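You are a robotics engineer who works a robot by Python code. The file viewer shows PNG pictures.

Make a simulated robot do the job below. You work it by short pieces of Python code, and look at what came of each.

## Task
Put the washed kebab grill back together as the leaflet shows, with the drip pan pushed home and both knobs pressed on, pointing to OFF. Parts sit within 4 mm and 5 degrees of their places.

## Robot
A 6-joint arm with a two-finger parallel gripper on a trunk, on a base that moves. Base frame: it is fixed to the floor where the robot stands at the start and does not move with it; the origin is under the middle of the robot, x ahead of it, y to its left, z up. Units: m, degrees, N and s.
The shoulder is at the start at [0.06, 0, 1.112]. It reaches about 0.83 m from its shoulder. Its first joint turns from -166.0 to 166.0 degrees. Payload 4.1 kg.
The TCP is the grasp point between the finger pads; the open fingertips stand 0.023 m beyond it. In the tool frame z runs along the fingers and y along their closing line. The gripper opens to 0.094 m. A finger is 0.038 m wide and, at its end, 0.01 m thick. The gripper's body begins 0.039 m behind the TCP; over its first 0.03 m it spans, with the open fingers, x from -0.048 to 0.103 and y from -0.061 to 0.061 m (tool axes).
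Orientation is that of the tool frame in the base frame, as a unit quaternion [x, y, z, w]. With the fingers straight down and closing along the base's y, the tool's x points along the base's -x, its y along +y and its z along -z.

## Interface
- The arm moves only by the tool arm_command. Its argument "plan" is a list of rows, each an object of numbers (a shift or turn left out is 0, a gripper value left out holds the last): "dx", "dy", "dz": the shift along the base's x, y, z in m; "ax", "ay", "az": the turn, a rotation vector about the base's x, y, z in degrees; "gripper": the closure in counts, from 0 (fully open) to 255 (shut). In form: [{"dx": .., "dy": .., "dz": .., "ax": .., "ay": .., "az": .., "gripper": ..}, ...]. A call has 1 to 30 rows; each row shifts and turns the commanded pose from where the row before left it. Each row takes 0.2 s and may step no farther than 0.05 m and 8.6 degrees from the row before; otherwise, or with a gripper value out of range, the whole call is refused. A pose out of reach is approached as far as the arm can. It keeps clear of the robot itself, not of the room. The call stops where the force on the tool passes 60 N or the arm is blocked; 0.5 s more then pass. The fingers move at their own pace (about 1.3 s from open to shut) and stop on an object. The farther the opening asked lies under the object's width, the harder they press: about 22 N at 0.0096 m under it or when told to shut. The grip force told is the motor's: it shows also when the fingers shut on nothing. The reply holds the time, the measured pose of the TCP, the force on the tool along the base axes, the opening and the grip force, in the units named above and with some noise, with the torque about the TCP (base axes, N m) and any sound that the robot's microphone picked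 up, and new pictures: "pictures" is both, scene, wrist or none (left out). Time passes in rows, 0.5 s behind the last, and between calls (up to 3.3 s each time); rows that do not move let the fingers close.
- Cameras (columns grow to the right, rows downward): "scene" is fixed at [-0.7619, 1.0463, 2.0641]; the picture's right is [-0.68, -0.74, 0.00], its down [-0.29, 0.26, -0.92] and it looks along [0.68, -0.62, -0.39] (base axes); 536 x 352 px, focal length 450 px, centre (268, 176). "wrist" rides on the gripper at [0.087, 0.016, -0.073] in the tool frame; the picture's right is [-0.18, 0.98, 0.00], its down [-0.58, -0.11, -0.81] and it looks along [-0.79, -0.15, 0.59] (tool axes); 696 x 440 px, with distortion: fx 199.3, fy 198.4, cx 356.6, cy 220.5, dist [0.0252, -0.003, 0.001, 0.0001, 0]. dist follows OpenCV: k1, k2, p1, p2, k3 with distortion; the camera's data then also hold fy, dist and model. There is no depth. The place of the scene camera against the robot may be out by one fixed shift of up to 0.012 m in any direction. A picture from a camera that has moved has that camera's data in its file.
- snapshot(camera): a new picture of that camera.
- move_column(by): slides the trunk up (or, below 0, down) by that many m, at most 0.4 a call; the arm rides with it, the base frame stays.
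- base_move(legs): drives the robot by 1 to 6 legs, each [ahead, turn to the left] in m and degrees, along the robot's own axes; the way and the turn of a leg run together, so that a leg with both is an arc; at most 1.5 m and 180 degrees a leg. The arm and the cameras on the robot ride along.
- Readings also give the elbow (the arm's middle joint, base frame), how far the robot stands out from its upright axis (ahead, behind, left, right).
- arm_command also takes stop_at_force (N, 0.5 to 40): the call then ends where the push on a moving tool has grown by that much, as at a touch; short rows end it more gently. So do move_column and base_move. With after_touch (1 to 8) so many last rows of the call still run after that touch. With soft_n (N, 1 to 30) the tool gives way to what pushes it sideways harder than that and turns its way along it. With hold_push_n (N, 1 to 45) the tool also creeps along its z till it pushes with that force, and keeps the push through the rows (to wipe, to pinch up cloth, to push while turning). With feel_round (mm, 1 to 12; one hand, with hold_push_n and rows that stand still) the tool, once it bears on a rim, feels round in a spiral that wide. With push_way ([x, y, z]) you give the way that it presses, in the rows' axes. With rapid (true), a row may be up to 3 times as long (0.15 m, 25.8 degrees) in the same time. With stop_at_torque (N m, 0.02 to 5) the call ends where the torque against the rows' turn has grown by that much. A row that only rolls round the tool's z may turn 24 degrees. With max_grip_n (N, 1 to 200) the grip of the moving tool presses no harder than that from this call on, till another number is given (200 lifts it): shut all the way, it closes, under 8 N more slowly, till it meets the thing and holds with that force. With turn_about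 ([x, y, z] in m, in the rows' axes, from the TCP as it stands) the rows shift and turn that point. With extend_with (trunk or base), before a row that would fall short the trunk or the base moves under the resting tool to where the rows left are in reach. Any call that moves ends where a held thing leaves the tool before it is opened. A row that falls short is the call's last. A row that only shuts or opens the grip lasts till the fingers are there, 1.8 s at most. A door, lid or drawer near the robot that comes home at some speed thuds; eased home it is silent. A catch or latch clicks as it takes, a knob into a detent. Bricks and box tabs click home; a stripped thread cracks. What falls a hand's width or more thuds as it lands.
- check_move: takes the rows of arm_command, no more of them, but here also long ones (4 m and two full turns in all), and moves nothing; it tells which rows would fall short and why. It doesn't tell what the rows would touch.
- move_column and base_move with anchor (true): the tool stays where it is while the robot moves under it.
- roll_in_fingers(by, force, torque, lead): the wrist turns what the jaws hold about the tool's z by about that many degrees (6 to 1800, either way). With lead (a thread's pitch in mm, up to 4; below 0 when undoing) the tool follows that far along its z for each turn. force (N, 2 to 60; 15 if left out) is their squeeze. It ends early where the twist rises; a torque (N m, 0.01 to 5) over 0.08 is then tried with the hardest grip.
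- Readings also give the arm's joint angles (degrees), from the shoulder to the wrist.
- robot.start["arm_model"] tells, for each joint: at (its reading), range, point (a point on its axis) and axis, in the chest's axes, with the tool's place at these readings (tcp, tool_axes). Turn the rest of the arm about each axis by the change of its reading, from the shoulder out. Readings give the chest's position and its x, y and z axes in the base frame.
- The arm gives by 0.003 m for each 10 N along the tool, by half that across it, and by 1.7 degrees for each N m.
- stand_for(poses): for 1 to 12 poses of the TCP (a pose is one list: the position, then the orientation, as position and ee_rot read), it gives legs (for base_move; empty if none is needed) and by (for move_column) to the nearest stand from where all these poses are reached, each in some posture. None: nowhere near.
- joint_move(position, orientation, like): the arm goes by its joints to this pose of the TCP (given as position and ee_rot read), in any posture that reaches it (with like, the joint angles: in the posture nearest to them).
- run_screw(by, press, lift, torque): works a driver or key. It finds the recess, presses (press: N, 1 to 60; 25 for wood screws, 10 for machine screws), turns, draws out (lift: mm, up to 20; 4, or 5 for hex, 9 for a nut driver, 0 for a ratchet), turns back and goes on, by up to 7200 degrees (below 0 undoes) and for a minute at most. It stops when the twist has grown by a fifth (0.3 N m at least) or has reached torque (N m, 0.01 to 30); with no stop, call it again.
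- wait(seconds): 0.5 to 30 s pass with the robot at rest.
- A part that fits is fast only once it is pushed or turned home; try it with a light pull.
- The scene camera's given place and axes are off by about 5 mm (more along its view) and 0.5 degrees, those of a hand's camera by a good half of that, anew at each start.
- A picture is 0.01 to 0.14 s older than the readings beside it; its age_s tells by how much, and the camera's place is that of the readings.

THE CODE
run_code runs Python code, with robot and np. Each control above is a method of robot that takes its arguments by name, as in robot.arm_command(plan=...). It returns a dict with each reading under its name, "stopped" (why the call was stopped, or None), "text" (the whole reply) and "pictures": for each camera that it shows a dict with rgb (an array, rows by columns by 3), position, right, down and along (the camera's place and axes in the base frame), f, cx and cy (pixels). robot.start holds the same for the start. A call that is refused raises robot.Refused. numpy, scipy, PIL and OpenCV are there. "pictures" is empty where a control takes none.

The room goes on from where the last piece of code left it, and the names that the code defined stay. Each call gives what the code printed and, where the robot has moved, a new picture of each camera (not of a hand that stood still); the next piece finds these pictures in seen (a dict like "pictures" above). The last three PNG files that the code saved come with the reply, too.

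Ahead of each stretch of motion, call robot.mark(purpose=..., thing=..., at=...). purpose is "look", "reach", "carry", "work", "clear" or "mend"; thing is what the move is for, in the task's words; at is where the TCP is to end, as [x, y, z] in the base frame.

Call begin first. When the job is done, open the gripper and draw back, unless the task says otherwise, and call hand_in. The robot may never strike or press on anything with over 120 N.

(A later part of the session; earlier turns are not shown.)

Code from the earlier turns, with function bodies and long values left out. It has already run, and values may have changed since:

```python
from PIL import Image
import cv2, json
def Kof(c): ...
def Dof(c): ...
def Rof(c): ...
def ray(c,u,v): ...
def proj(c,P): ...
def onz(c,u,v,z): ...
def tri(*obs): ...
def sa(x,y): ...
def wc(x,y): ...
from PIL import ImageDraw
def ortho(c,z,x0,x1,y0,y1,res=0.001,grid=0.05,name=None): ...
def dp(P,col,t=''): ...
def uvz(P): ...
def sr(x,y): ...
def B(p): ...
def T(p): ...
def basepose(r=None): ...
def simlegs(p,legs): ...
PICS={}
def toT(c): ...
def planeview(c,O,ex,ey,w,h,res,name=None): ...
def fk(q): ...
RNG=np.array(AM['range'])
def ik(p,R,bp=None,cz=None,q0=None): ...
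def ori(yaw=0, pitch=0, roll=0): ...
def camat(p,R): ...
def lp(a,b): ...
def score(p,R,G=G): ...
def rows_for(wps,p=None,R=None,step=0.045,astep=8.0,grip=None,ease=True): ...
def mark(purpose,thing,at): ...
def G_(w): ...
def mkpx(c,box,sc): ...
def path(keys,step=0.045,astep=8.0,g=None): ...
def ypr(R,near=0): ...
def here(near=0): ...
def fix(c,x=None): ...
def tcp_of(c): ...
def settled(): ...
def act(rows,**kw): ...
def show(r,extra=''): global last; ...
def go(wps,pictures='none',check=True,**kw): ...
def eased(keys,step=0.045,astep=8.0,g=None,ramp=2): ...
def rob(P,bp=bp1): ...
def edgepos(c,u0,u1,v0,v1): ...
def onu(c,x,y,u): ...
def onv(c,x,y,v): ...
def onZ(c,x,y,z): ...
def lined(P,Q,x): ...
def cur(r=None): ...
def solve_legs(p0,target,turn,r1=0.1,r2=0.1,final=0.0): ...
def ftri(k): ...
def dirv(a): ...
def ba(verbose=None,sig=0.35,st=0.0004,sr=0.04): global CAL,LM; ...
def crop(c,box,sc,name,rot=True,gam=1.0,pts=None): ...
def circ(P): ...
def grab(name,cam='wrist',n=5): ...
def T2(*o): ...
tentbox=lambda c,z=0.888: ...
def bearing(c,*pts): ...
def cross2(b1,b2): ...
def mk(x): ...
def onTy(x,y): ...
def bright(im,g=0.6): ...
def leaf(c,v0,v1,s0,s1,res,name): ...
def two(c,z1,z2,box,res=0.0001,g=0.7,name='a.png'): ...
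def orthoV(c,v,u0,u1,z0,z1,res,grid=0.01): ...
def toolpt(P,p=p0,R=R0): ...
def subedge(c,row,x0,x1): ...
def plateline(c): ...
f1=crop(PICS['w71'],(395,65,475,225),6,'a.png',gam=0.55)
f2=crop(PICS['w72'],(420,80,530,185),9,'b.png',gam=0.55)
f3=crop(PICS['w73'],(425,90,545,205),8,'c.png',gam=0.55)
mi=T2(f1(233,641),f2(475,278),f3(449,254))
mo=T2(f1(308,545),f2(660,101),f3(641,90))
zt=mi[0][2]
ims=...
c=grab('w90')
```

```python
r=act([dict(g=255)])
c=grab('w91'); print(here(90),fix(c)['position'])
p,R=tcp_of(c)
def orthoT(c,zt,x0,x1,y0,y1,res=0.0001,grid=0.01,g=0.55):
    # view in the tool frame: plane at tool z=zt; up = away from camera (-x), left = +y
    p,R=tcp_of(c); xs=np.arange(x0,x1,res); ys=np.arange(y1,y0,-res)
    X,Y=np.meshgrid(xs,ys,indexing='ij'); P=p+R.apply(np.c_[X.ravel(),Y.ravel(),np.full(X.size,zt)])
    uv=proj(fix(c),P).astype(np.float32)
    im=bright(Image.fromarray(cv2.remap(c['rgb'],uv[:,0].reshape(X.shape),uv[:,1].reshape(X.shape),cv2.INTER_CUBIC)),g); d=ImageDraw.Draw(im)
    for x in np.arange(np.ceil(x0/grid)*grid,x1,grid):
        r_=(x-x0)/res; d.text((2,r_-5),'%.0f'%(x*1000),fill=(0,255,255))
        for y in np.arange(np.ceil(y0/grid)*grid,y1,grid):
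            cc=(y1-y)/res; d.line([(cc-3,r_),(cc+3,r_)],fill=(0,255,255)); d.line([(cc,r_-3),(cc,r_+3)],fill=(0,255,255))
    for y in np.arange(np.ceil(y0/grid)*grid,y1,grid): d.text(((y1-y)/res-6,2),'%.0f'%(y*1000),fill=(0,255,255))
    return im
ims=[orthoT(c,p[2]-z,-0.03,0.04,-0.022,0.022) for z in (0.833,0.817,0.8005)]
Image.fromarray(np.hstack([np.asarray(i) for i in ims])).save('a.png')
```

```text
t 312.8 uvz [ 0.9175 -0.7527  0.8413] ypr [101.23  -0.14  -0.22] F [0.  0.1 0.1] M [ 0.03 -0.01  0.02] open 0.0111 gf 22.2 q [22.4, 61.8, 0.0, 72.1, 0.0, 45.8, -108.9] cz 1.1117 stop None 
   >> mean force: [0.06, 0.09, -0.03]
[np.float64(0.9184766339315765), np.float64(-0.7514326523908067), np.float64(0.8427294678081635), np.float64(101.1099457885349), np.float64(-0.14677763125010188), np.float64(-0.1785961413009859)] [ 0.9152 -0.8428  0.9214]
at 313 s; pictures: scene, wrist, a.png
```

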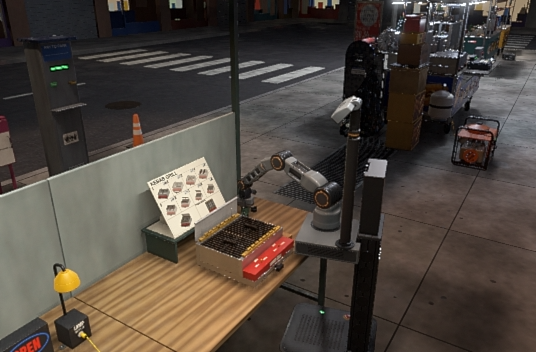

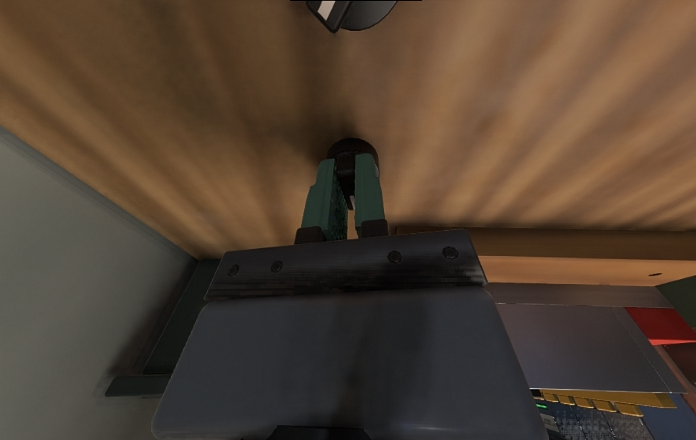

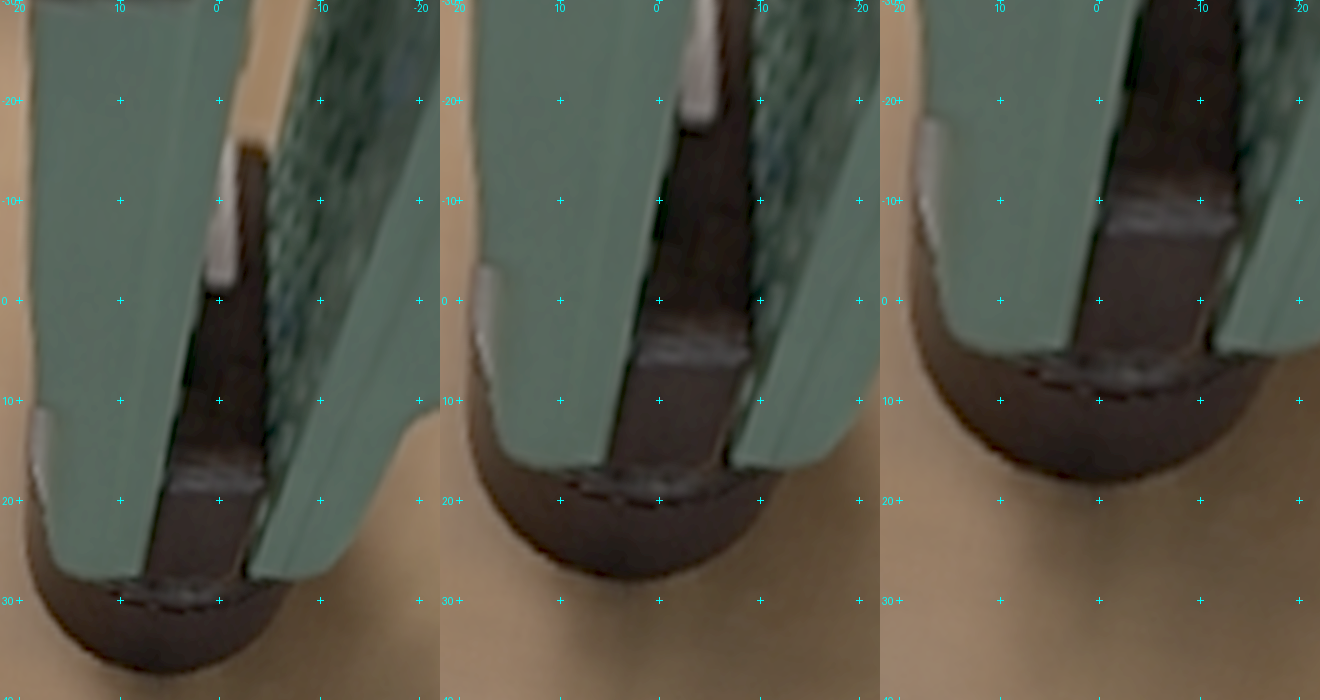

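```python
kb=np.array([0.0015,0.0002,0.0415]); Rk=ori(-0.65,0,0)
spR=np.array([0.5085,-0.448,0.897]); pk=spR-Rk.apply(kb); print(pk)
mark('carry','first knob',pk-[0,0,0.013])
h=here(90)
r=go(eased([h,[0.915,-0.751,0.885,100,0,0],[0.86,-0.735,0.975,88,0,0],[0.72,-0.64,1.03,55,0,0],[0.56,-0.49,1.025,10,0,0],[pk[0]+0.003,pk[1]-0.002,1.0,0,0,0],[pk[0],pk[1],0.974,-0.65,0,0]]))
c=grab('w92'); p,R=tcp_of(c); print(here(0),p+R.apply(kb),fix(c)['position'])
crop(c,(0,0,696,440),1.6,'a.png')
two(c,0.897,0.8835,(0.475,0.545,-0.505,-0.39),res=0.0001,name='b.png',g=0.8)
ims=[orthoT(c,z,-0.03,0.04,-0.022,0.022) for z in (0.0097,0.0257,0.0422)]
Image.fromarray(np.hstack([np.asarray(i) for i in ims])).save('c.png')
```

```text
[ 0.51   -0.4482  0.9385]
t 316.9 uvz [ 0.5095 -0.4494  0.9731] ypr [-0.71  0.47  0.05] F [-0.4  0.4 -0.3] M [-0.01 -0.03  0.01] open 0.0111 gf 22.1 q [-42.7, 5.2, 0.0, 143.5, -0.7, 31.1, 58.6] cz 1.1117 stop None 
[np.float64(0.5086556468595843), np.float64(-0.4488158796523402), np.float64(0.9731639639166801), np.float64(-0.7220871131012048), np.float64(0.3283529576017749), np.float64(0.12423191528074458)] [ 0.5074 -0.4485  0.9317] [ 0.4192 -0.4273  1.0512]
at 317 s; pictures: scene, wrist, a.png, b.png, c.png
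```

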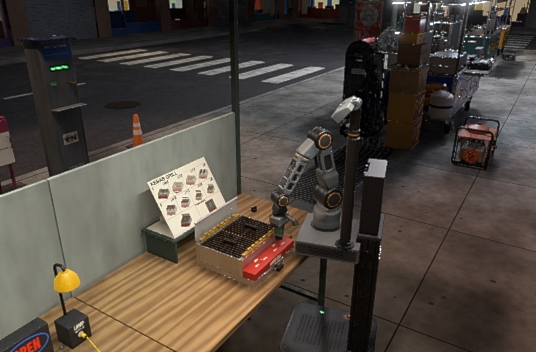

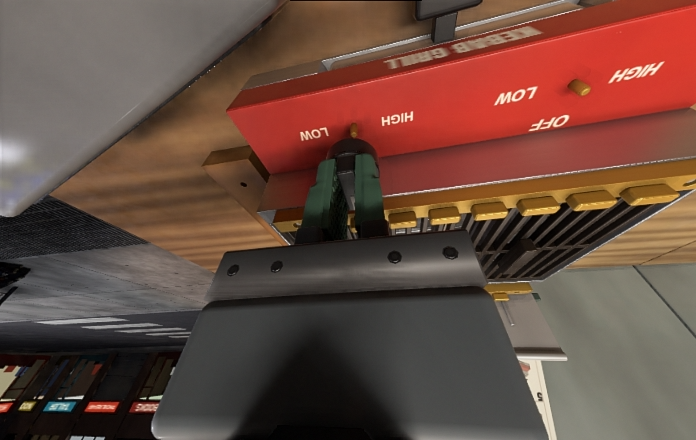

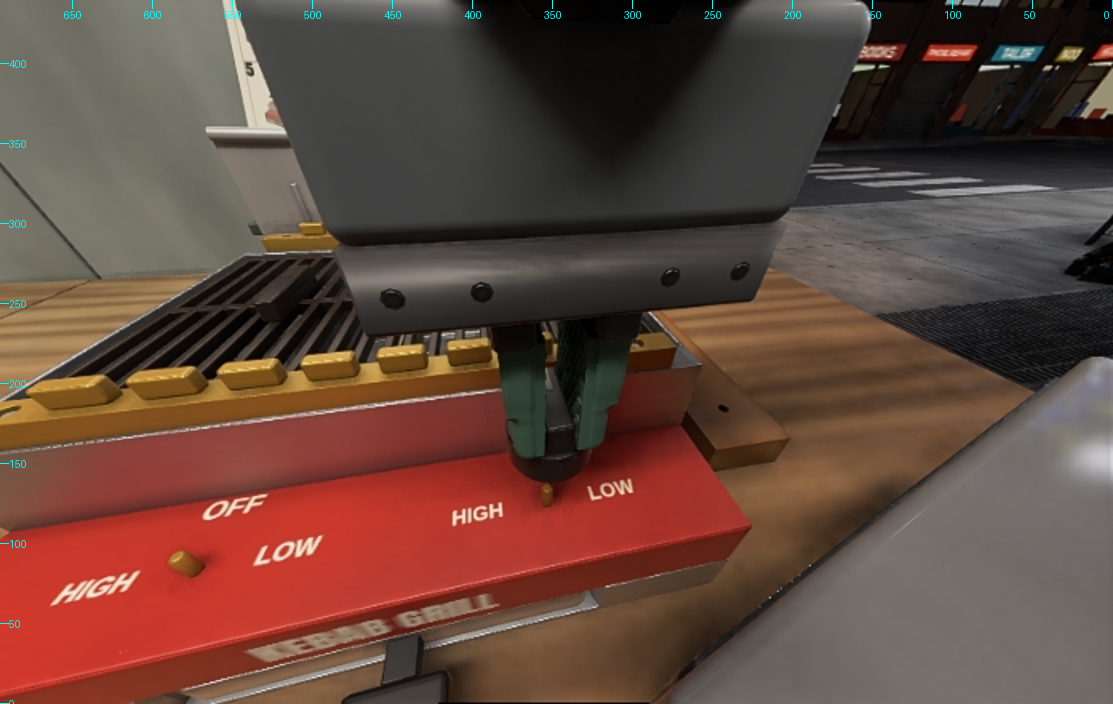

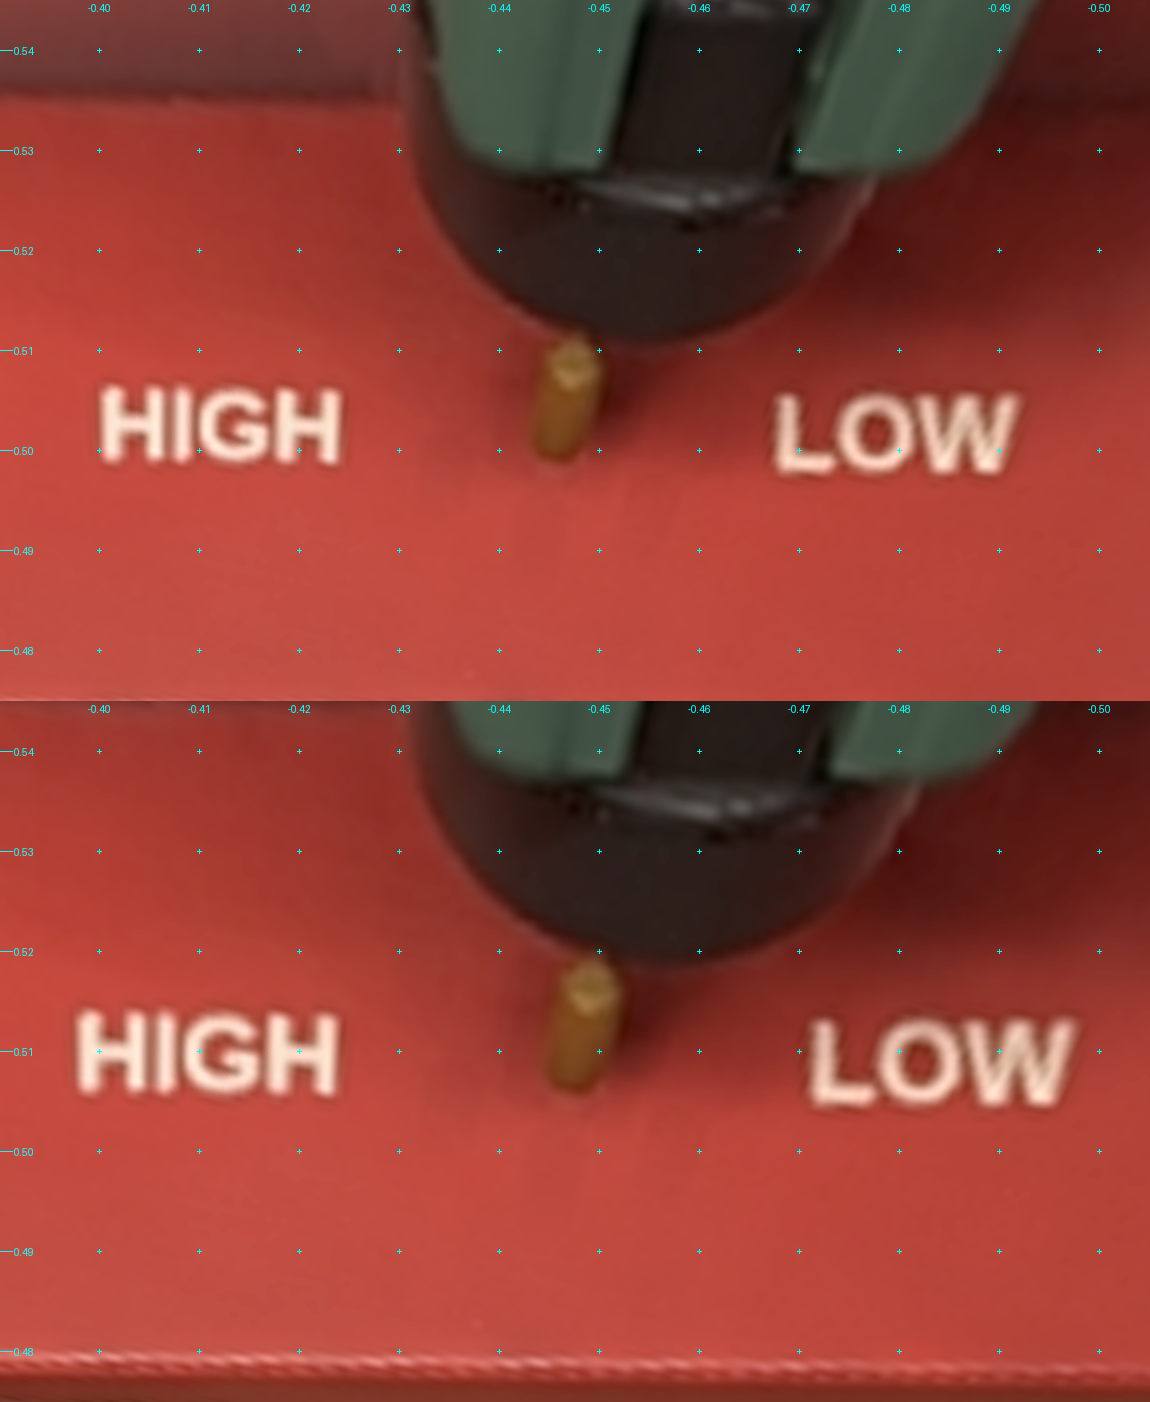

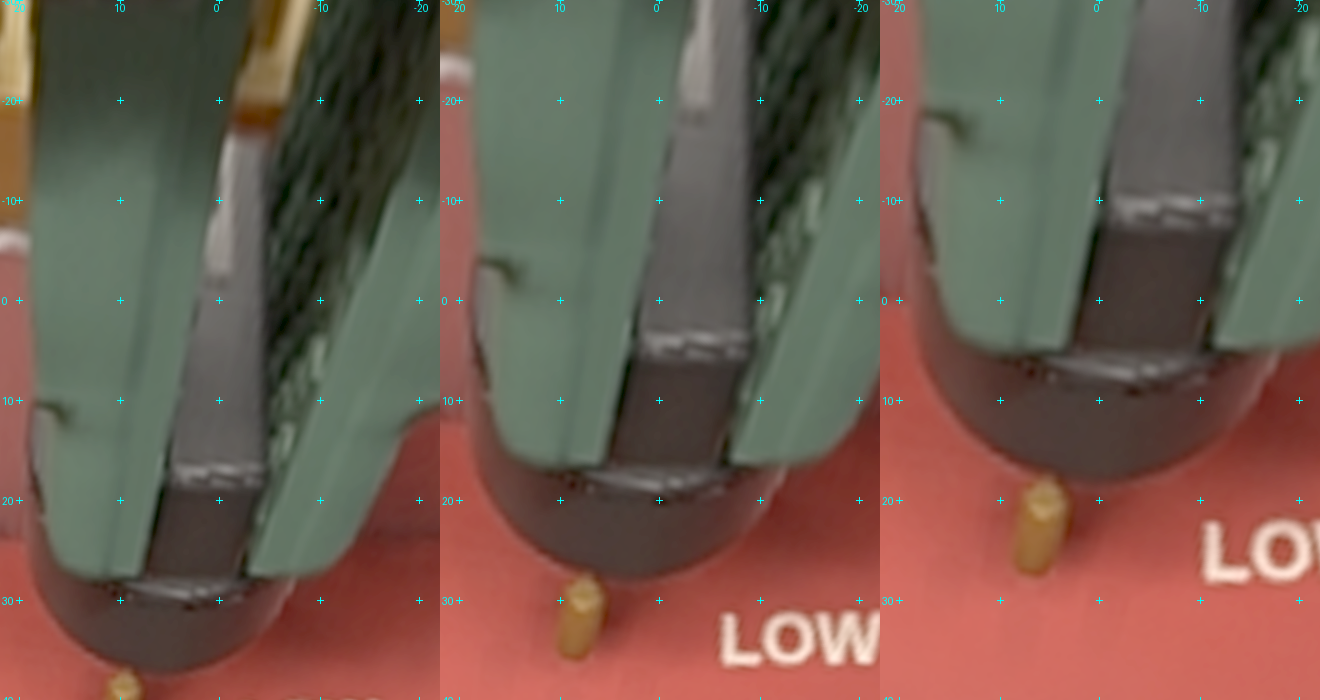

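```python
print('left spindle in this picture',onZ(c,584,92,0.897))
kb=np.array([0.0011,0.0002,0.0415])
r=act([dict(u=0.001,v=0.0013,z=-0.012,rot=[0,0.4,0]),dict(z=-0.012),dict(z=-0.007)])
c=grab('w93'); p,R=tcp_of(c); print(here(0),p+R.apply(kb),fix(c)['position'])
ims=[bright(ortho(fix(PICS[k]),0.8835,0.475,0.53,-0.505,-0.39,0.0001,0.01),0.8) for k in ('w92','w93')]
Image.fromarray(np.vstack([np.asarray(i) for i in ims])).save('a.png')
```

```text
left spindle in this picture [ 0.5109 -0.2861  0.897 ]
t 317.8 uvz [ 0.5105 -0.4465  0.943 ] ypr [-0.83 -0.33  0.16] F [-1.2 -0.1 -1.2] M [ 0.05 -0.01 -0.03] open 0.0111 gf 22.1 q [-42.3, 11.6, 0.0, 143.5, 0.7, 24.9, 57.0] cz 1.1117 stop None 
[np.float64(0.5089740492797733), np.float64(-0.447189841879936), np.float64(0.9424177018555983), np.float64(-0.7053182608638295), np.float64(-0.41538650380833375), np.float64(0.18596830038128104)] [ 0.5076 -0.4468  0.9009] [ 0.4206 -0.4258  1.0216]
at 318 s; pictures: scene, wrist, a.png
```

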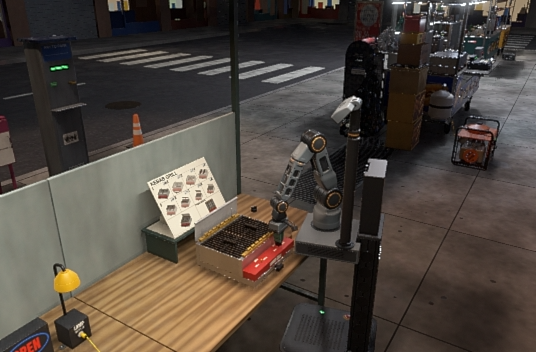

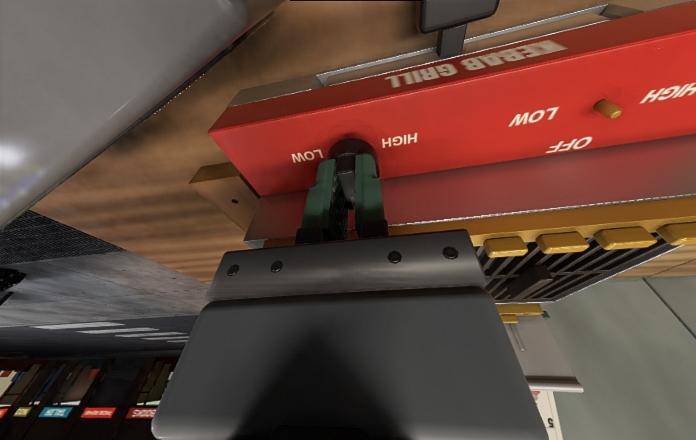

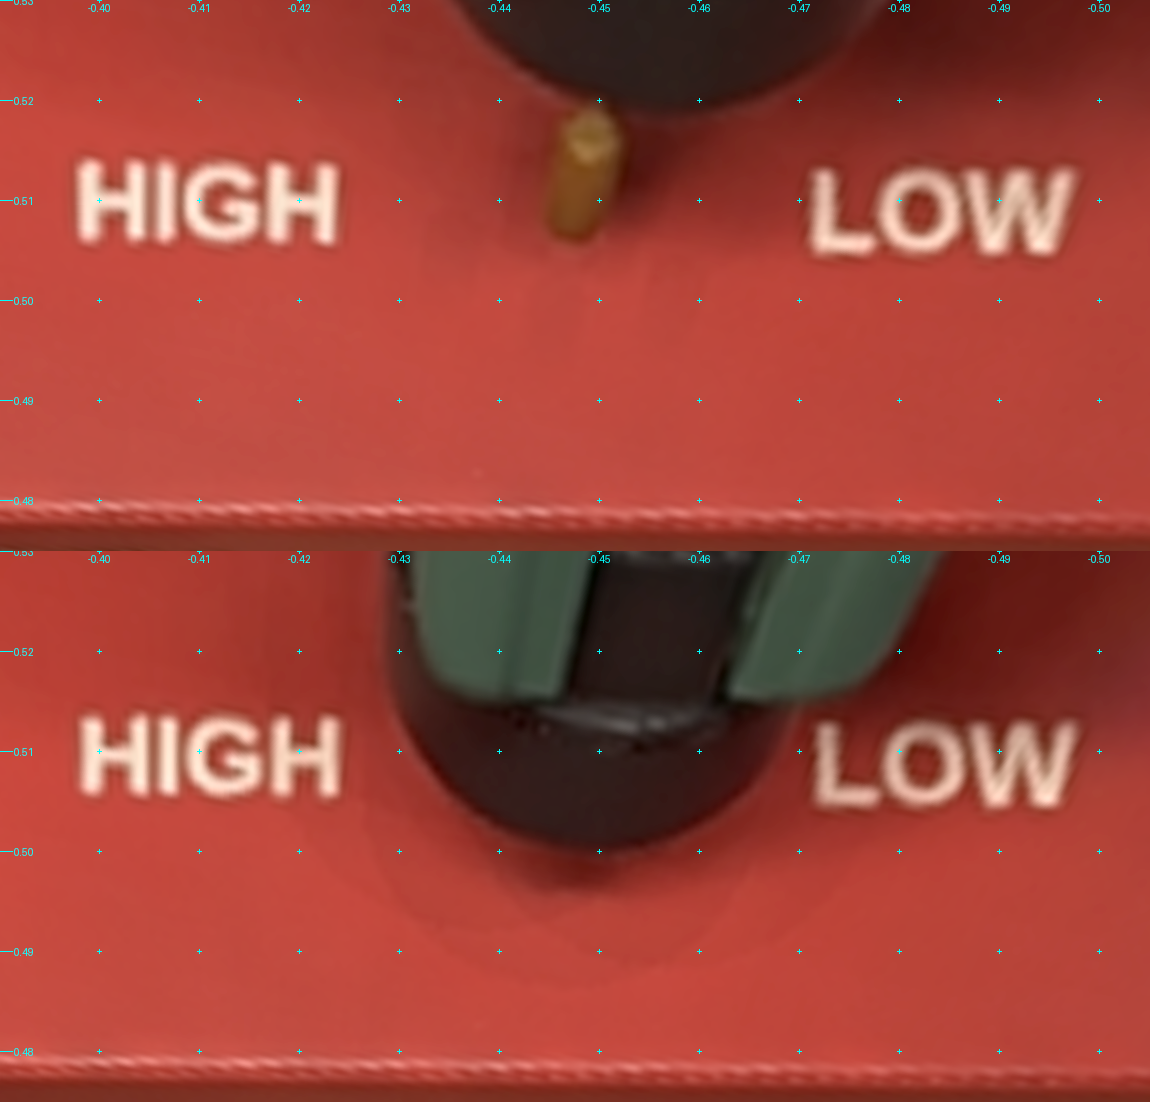

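```python
mark('work','first knob',[0.5095,-0.4477,0.926])
r=act([dict(u=0.0003,v=-0.0005,z=-0.002)]+[dict(z=-0.002)]*8,stop_at_force=8)
c=grab('w94'); p,R=tcp_of(c); print(here(0),p+R.apply(kb))
ims=[orthoT(c,z,-0.03,0.04,-0.022,0.022) for z in (0.0097,0.0257,0.0422)]
Image.fromarray(np.hstack([np.asarray(i) for i in ims])).save('c.png')
```

```text
t 320.2 uvz [ 0.5094 -0.447   0.928 ] ypr [-0.83 -0.23  0.03] F [-4.3  1.6 -3.1] M [ 0.05 -0.09  0.  ] open 0.0111 gf 22.1 q [-42.5, 14.5, 0.0, 143.7, 0.9, 21.9, 57.0] cz 1.1116 stop stopped in row 9: the force on the tool changed by as much as was asked; the commanded pos 
   >> heard: snap
[np.float64(0.5069562480988974), np.float64(-0.44794426818155303), np.float64(0.928191083588163), np.float64(-0.725375913060108), np.float64(-0.3765824820804496), np.float64(0.13422821564261225)] [ 0.5056 -0.4476  0.8867]
at 320 s; pictures: scene, wrist, c.png
```

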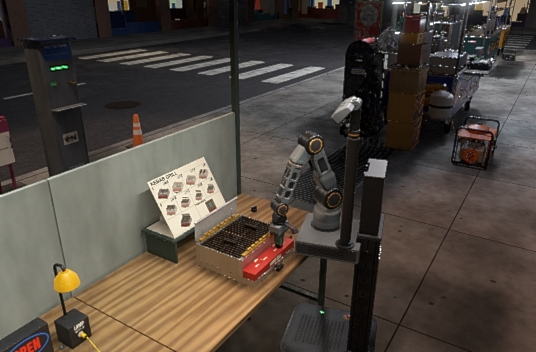

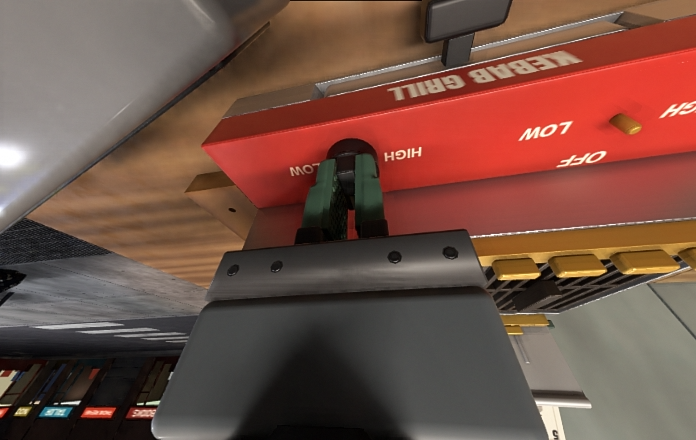

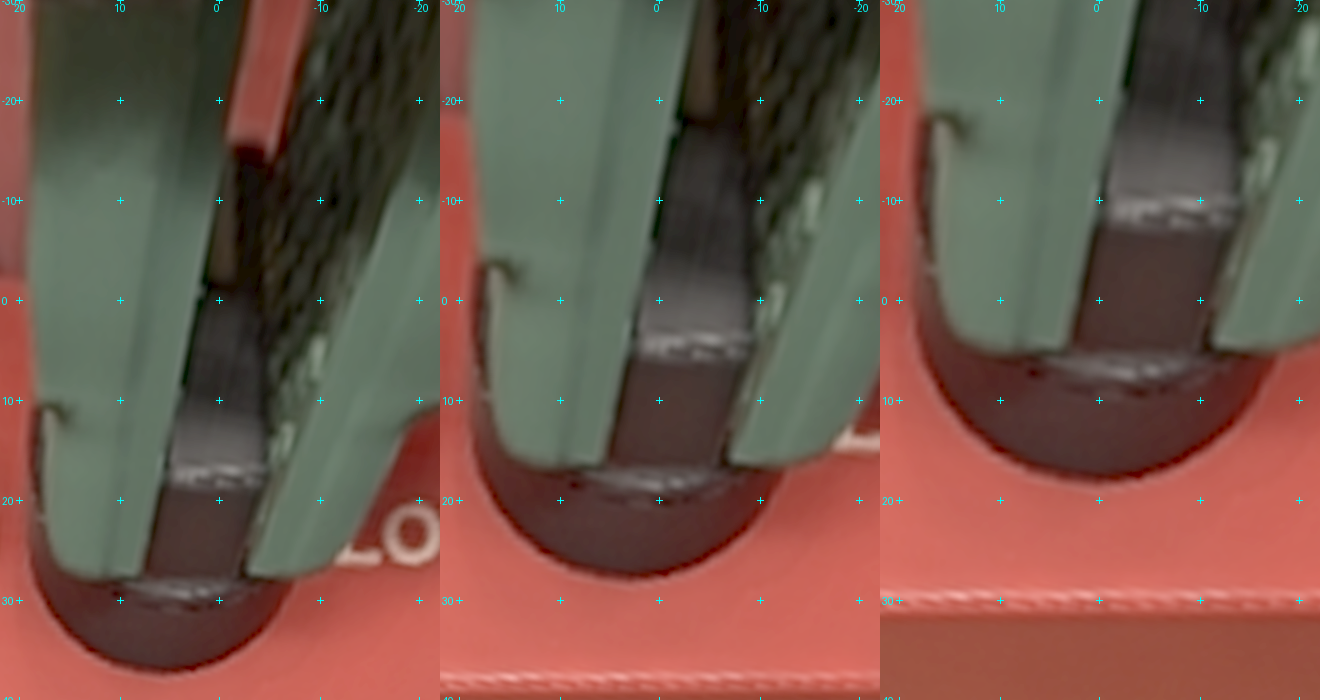

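```python
r=act([dict(u=-0.0005,z=-0.0025),dict(z=-0.0025),dict(),dict()],stop_at_force=20)
p,R=cur(); print(p+R.apply(kb))
r=act([dict(z=0.003),dict(z=0.0025),dict(),dict()])
c=grab('w95'); p,R=tcp_of(c); print(here(0),p+R.apply(kb))
ims=[bright(ortho(fix(PICS[k]),0.8846,0.475,0.53,-0.505,-0.39,0.0001,0.01),0.8) for k in ('w94','w95')]
Image.fromarray(np.vstack([np.asarray(i) for i in ims])).save('a.png')
```

```text
t 321.1 uvz [ 0.5094 -0.447   0.928 ] ypr [-0.83 -0.33  0.16] F [-5.7  1.8 13. ] M [ 0.01  0.02 -0.01] open 0.0111 gf 22.2 q [-42.5, 14.7, 0.0, 143.6, 1.0, 21.8, 56.9] cz 1.1118 stop None 
   >> mean force: [-5.46, -0.56, 13.54]
[ 0.5056 -0.4475  0.8867]
t 322.0 uvz [ 0.5094 -0.447   0.928 ] ypr [-0.83 -0.33  0.16] F [-4.1  2.3 -1.9] M [0.07 0.02 0.01] open 0.0111 gf 21.9 q [-42.5, 14.5, 0.0, 143.7, 0.9, 21.9, 56.9] cz 1.1116 stop None 
   >> mean force: [-5.05, 0.9, -3.09]
[np.float64(0.5069382638480346), np.float64(-0.4479204422789481), np.float64(0.9281644461522129), np.float64(-0.7331683650133759), np.float64(-0.3889847897663996), np.float64(0.16185208991317102)] [ 0.5056 -0.4476  0.8867]
at 322 s; pictures: scene, wrist, a.png
```

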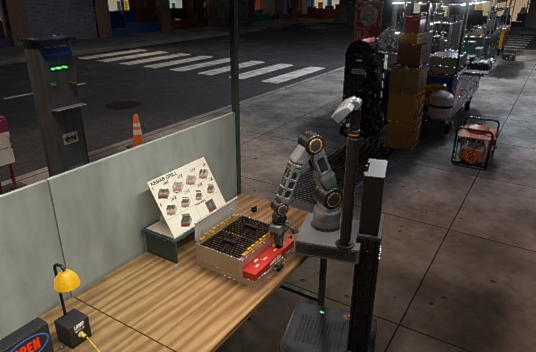

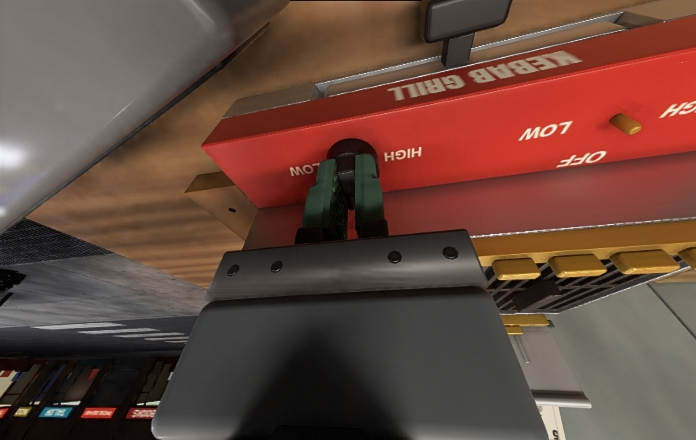

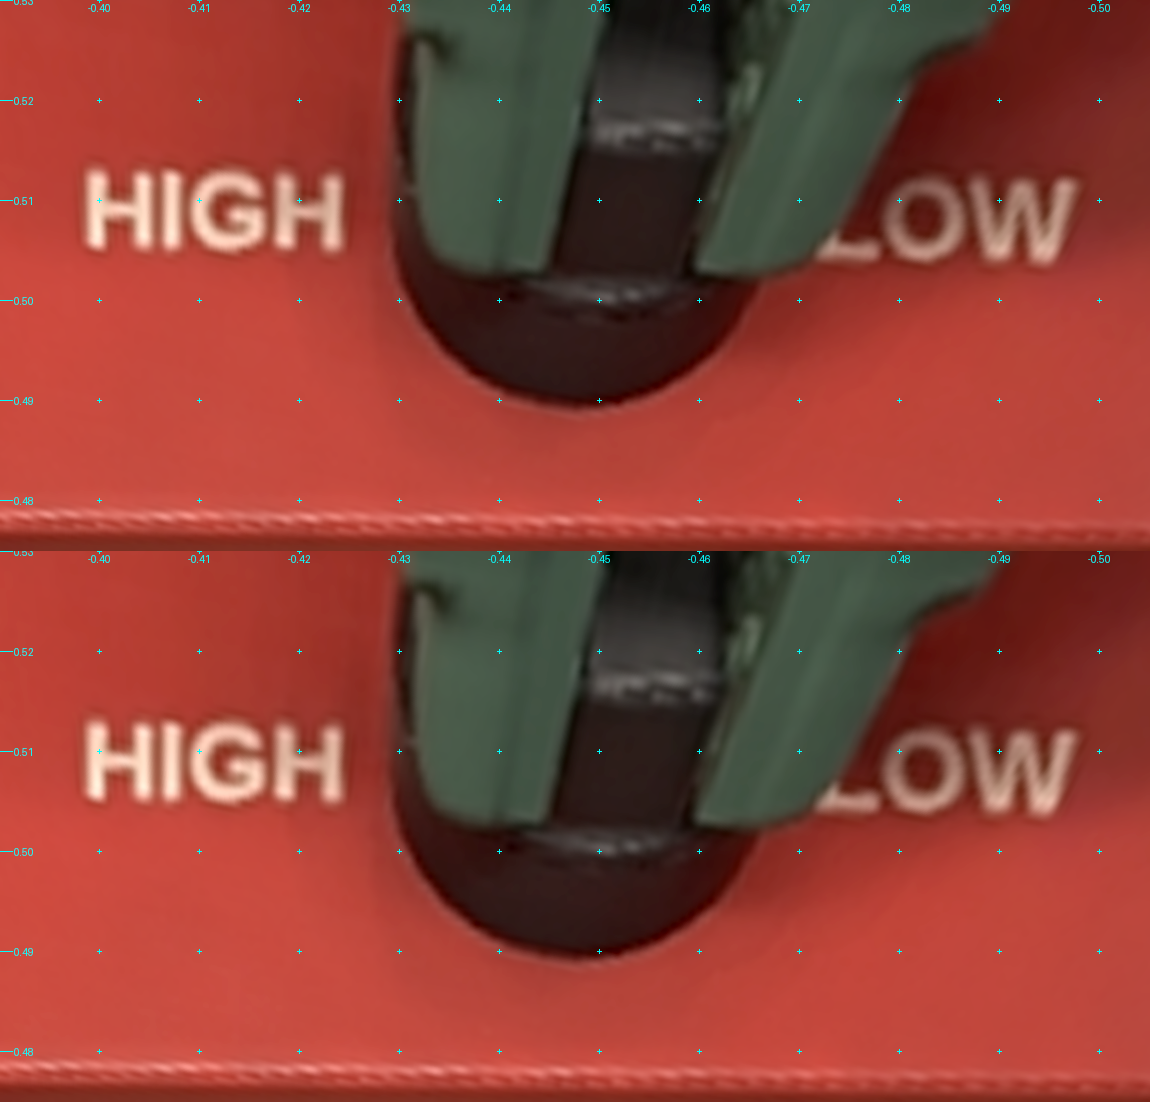

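```python
mark('clear','first knob',[0.515,-0.452,1.0])
r=act([dict(u=-0.0007,z=-0.0008,g=G_(0.030))])
h=here(0)
r=go(eased([h,[h[0],h[1],0.96,-0.7,0,0],[0.512,-0.45,0.995,-0.7,0,0]],step=0.035))
c1=grab('w96')
mark('reach','second knob',[0.917,-0.8445,0.842])
r=go(eased([here(0),[0.58,-0.52,1.03,8,0,0],[0.76,-0.71,1.02,33,0,0],[0.895,-0.83,0.95,50,0,0],[0.917,-0.8445,0.885,52,0,0]]))
c=grab('w97'); print(here(90),fix(c)['position'])
crop(c1,(0,0,696,440),1.6,'a.png')
two(c,0.833,0.817,(0.885,0.95,-0.885,-0.80),res=0.0001,name='b.png',g=0.55)
two(c1,0.9187,0.8846,(0.48,0.545,-0.505,-0.39),res=0.0001,name='c.png',g=0.7)
```

```text
t 322.7 uvz [ 0.5095 -0.4471  0.9279] ypr [-0.83 -0.23  0.03] F [-0.3  0.3  0.2] M [ 0.    0.01 -0.01] open 0.0299 gf 0.1 q [-42.6, 14.6, 0.0, 143.7, 0.8, 21.8, 57.1] cz 1.1117 stop None 
t 323.9 uvz [ 0.5151 -0.4498  0.9957] ypr [-0.71  0.21 -0.14] F [ 0.4 -0.2 -0.6] M [ 0.04 -0.03  0.  ] open 0.0299 gf 0.1 q [-41.7, 1.4, 0.0, 142.3, -0.5, 36.2, 57.5] cz 1.1117 stop None 
t 327.8 uvz [ 0.9185 -0.8448  0.8859] ypr [51.98 -0.29 -0.22] F [ 0.1 -0.5  0.2] M [-0.01  0.01  0.02] open 0.0299 gf 0.1 q [31.4, 60.3, 0.0, 66.4, -0.4, 53.1, -68.5] cz 1.1117 stop None 
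[np.float64(0.9183520475648321), np.float64(-0.8442491397183466), np.float64(0.8853029092332364), np.float64(51.96586074797567), np.float64(-0.2942981076753554), np.float64(-0.16740425299929387)] [ 0.8472 -0.9014  0.9642]
at 328 s; pictures: scene, wrist, a.png, b.png, c.png
```

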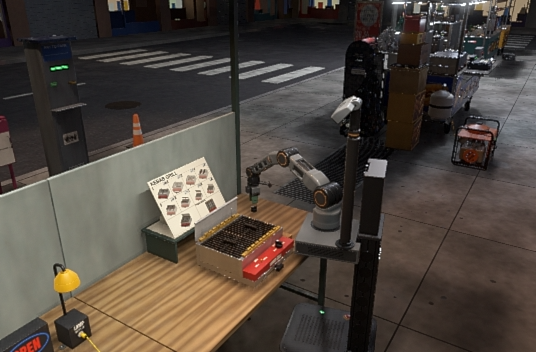

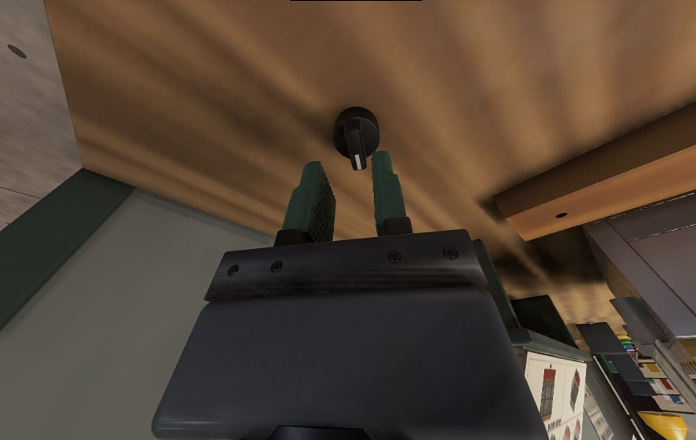

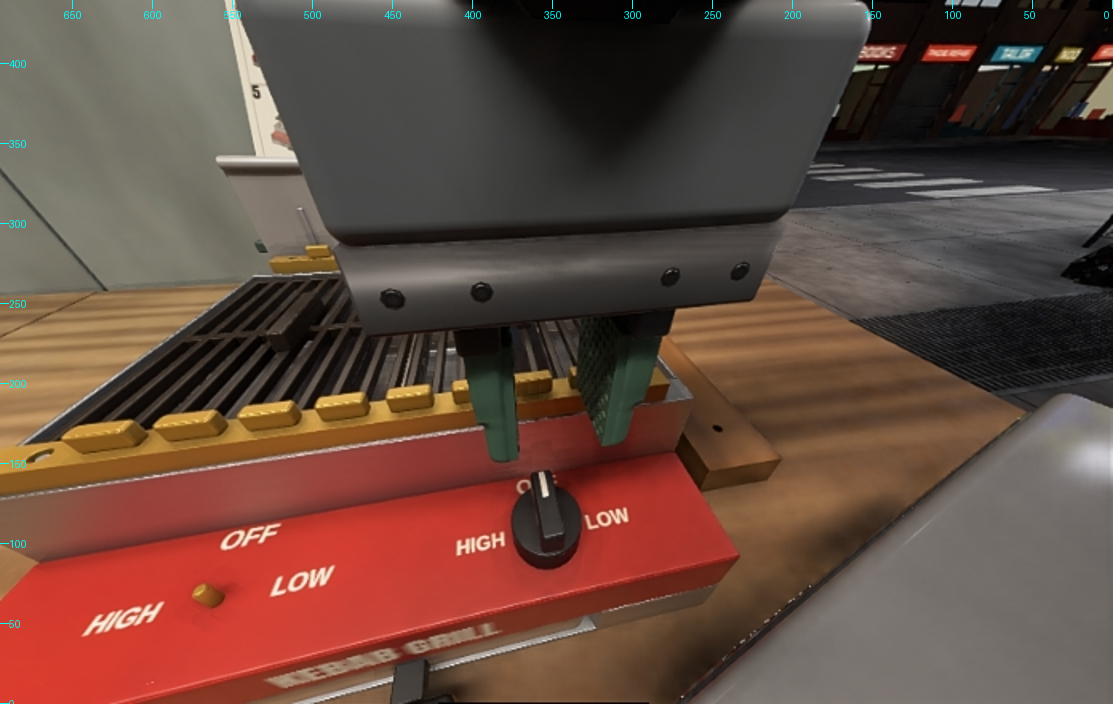

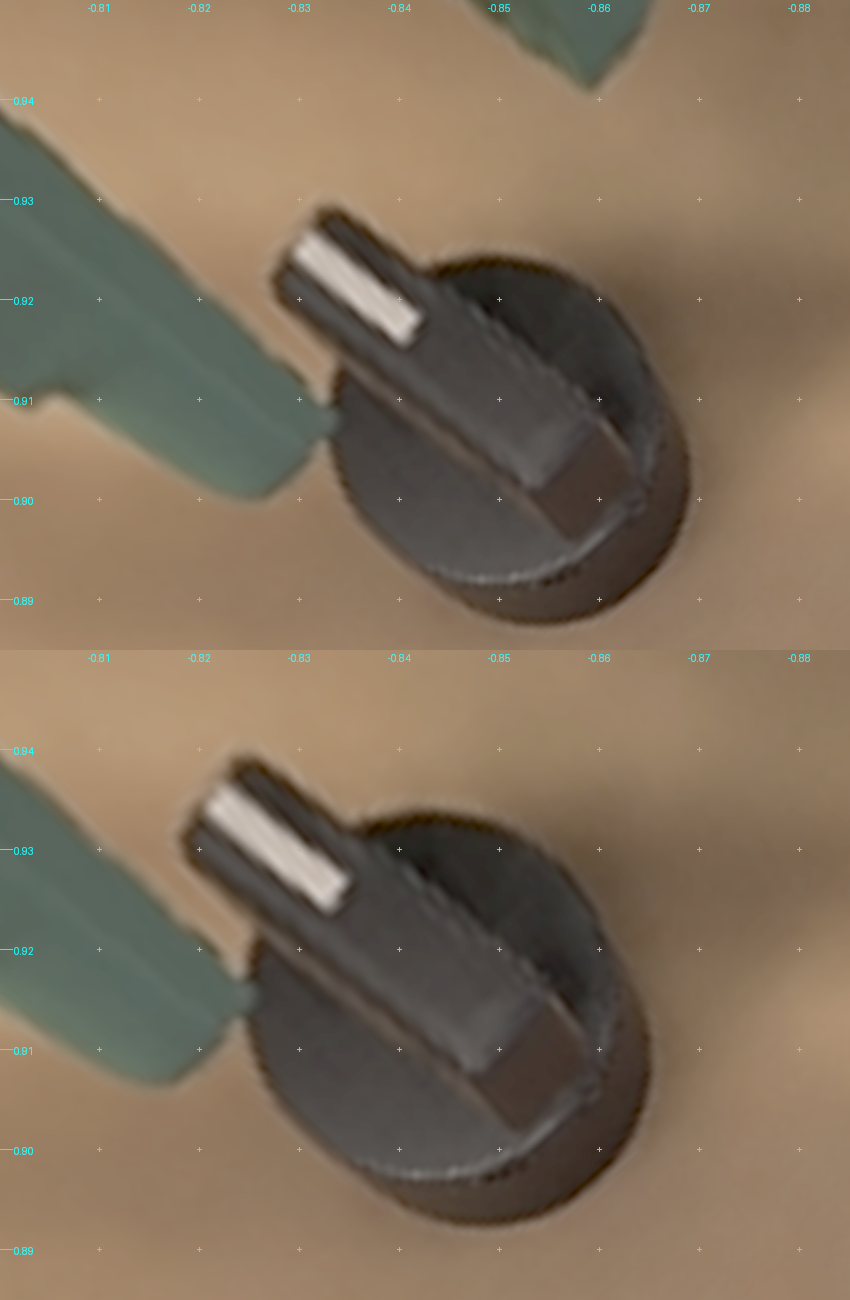

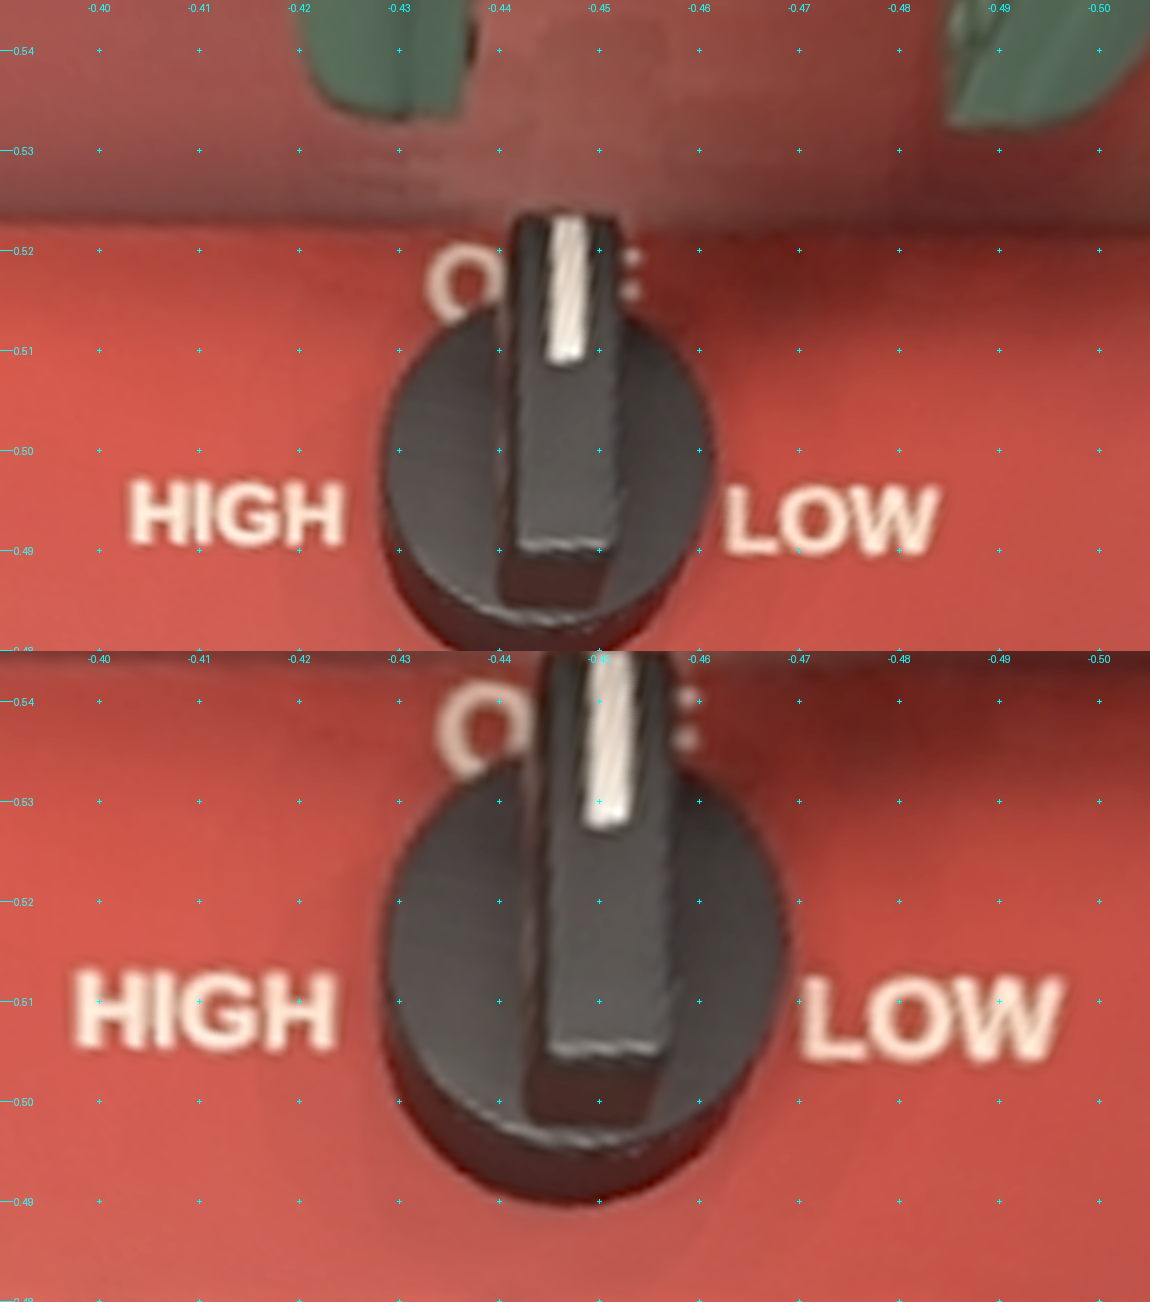

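```python
r=go([([0.9155,-0.8432,0.862],ori(51,0,0),dict(step=0.012)),([0.9154,-0.8432,0.8425],None,dict(step=0.007))])
h=here(90); print(h)
if np.hypot(h[0]-0.9154,h[1]+0.8432)<0.004 and 0.840<h[2]<0.846 and abs(r['contact_force'][2])<3:
    r=act([dict(g=255)])
c=grab('w98'); p,R=tcp_of(c); print(here(90))
ims=[orthoT(c,p[2]-z,-0.03,0.04,-0.022,0.022) for z in (0.833,0.817,0.8005)]
Image.fromarray(np.hstack([np.asarray(i) for i in ims])).save('a.png')
```

```text
t 329.2 uvz [ 0.9154 -0.844   0.8426] ypr [51.    0.38  0.16] F [-0.   0.3 -0.9] M [ 0.02  0.02 -0.02] open 0.0299 gf 0.0 q [31.7, 64.9, 0.0, 65.9, 0.5, 49.2, -68.4] cz 1.1117 stop None 
[np.float64(0.9138419498460316), np.float64(-0.8438947745341117), np.float64(0.8403090958641009), np.float64(51.052099281701125), np.float64(0.30206251260309486), np.float64(0.17578463099897143)]
t 330.1 uvz [ 0.9152 -0.8441  0.843 ] ypr [51.    0.38  0.16] F [ 0.2 -0.2  0.6] M [-0.02 -0.03  0.  ] open 0.011 gf 22.0 q [31.7, 64.8, 0.0, 65.9, 0.5, 49.2, -68.4] cz 1.1117 stop None 
   >> mean force: [-0.23, -0.1, 0.07]
[np.float64(0.9137242970509871), np.float64(-0.8439633526362776), np.float64(0.840714688366795), np.float64(51.05352542912222), np.float64(0.30472199218796114), np.float64(0.1704102840872376)]
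at 330 s; pictures: scene, wrist, a.png
```

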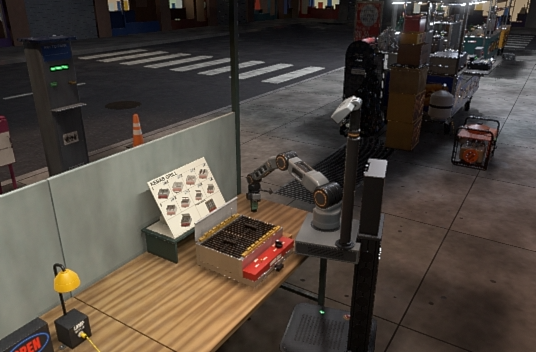

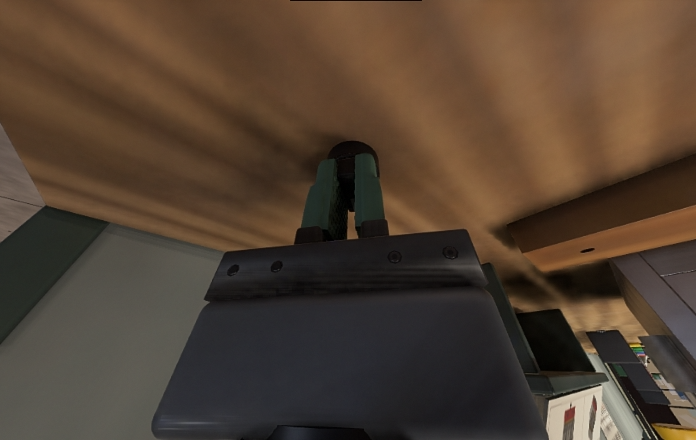

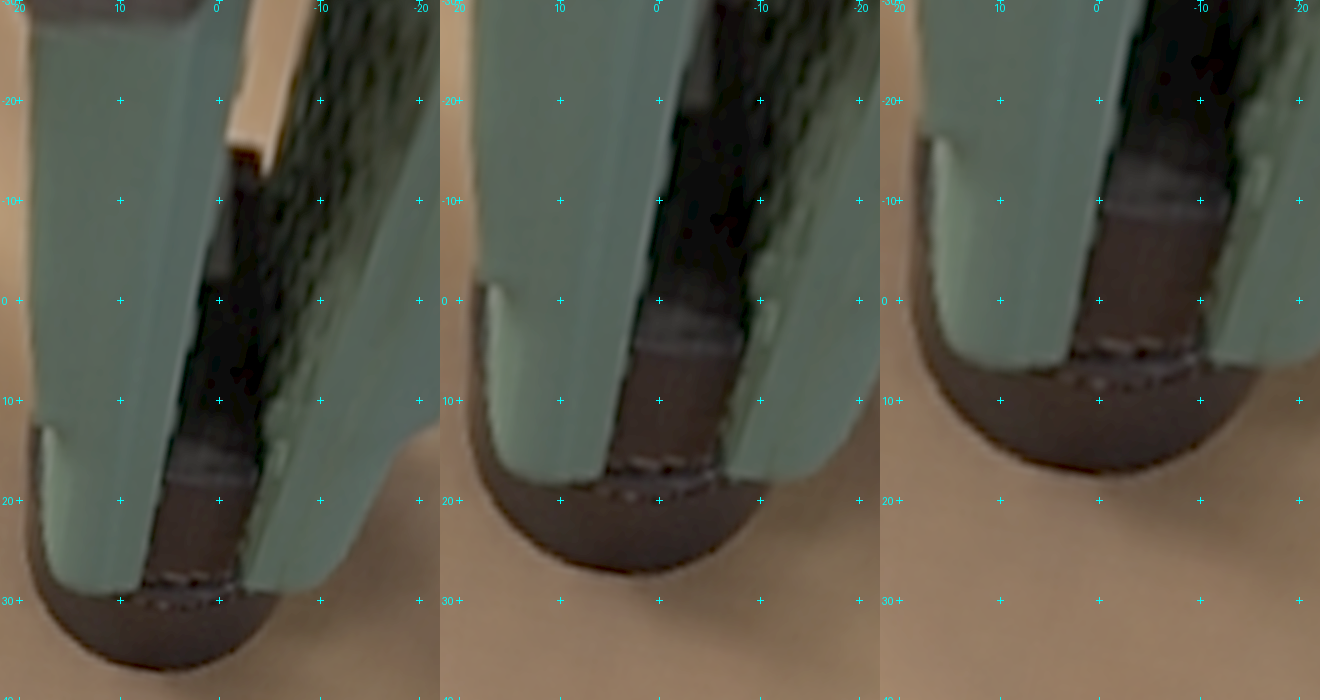

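```python
kb=np.array([-0.0024,0.0003,0.0395]); Rk=ori(-0.65,0.2,0)
spL=np.array([0.5107,-0.2872,0.897]); pk=spL-Rk.apply(kb); print(pk)
mark('carry','second knob',pk-[0,0,0.011])
h=here(90)
r=go(eased([h,[0.91,-0.84,0.885,51,0.2,0],[0.85,-0.78,0.98,44,0.2,0],[0.70,-0.60,1.035,26,0.2,0],[0.555,-0.37,1.03,5,0.2,0],[pk[0]+0.002,pk[1]-0.004,1.0,-0.4,0.2,0],[pk[0],pk[1],0.974,-0.65,0.2,0]]))
c=grab('w99'); p,R=tcp_of(c); print(here(0),p+R.apply(kb),fix(c)['position'])
two(c,0.897,0.8846,(0.475,0.545,-0.345,-0.23),res=0.0001,name='b.png',g=0.8)
ims=[orthoT(c,z,-0.03,0.04,-0.022,0.022) for z in (0.0077,0.0237,0.0402)]
Image.fromarray(np.hstack([np.asarray(i) for i in ims])).save('c.png')
```

```text
[ 0.5082 -0.2875  0.9365]
t 334.7 uvz [ 0.5101 -0.2889  0.9747] ypr [-0.71 -0.03 -0.23] F [-0.8 -0.4 -0.5] M [ 0.01 -0.    0.  ] open 0.011 gf 21.8 q [-54.6, 24.8, 0.0, 113.4, 0.1, 42.0, 69.9] cz 1.1117 stop None 
[np.float64(0.5087688518299183), np.float64(-0.2887069522369921), np.float64(0.9748789932842873), np.float64(-0.7090358867227602), np.float64(-0.1857003485276457), np.float64(-0.20744519841809964)] [ 0.511  -0.2886  0.9354] [ 0.42   -0.2668  1.0536]
at 335 s; pictures: scene, wrist, b.png, c.png
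```

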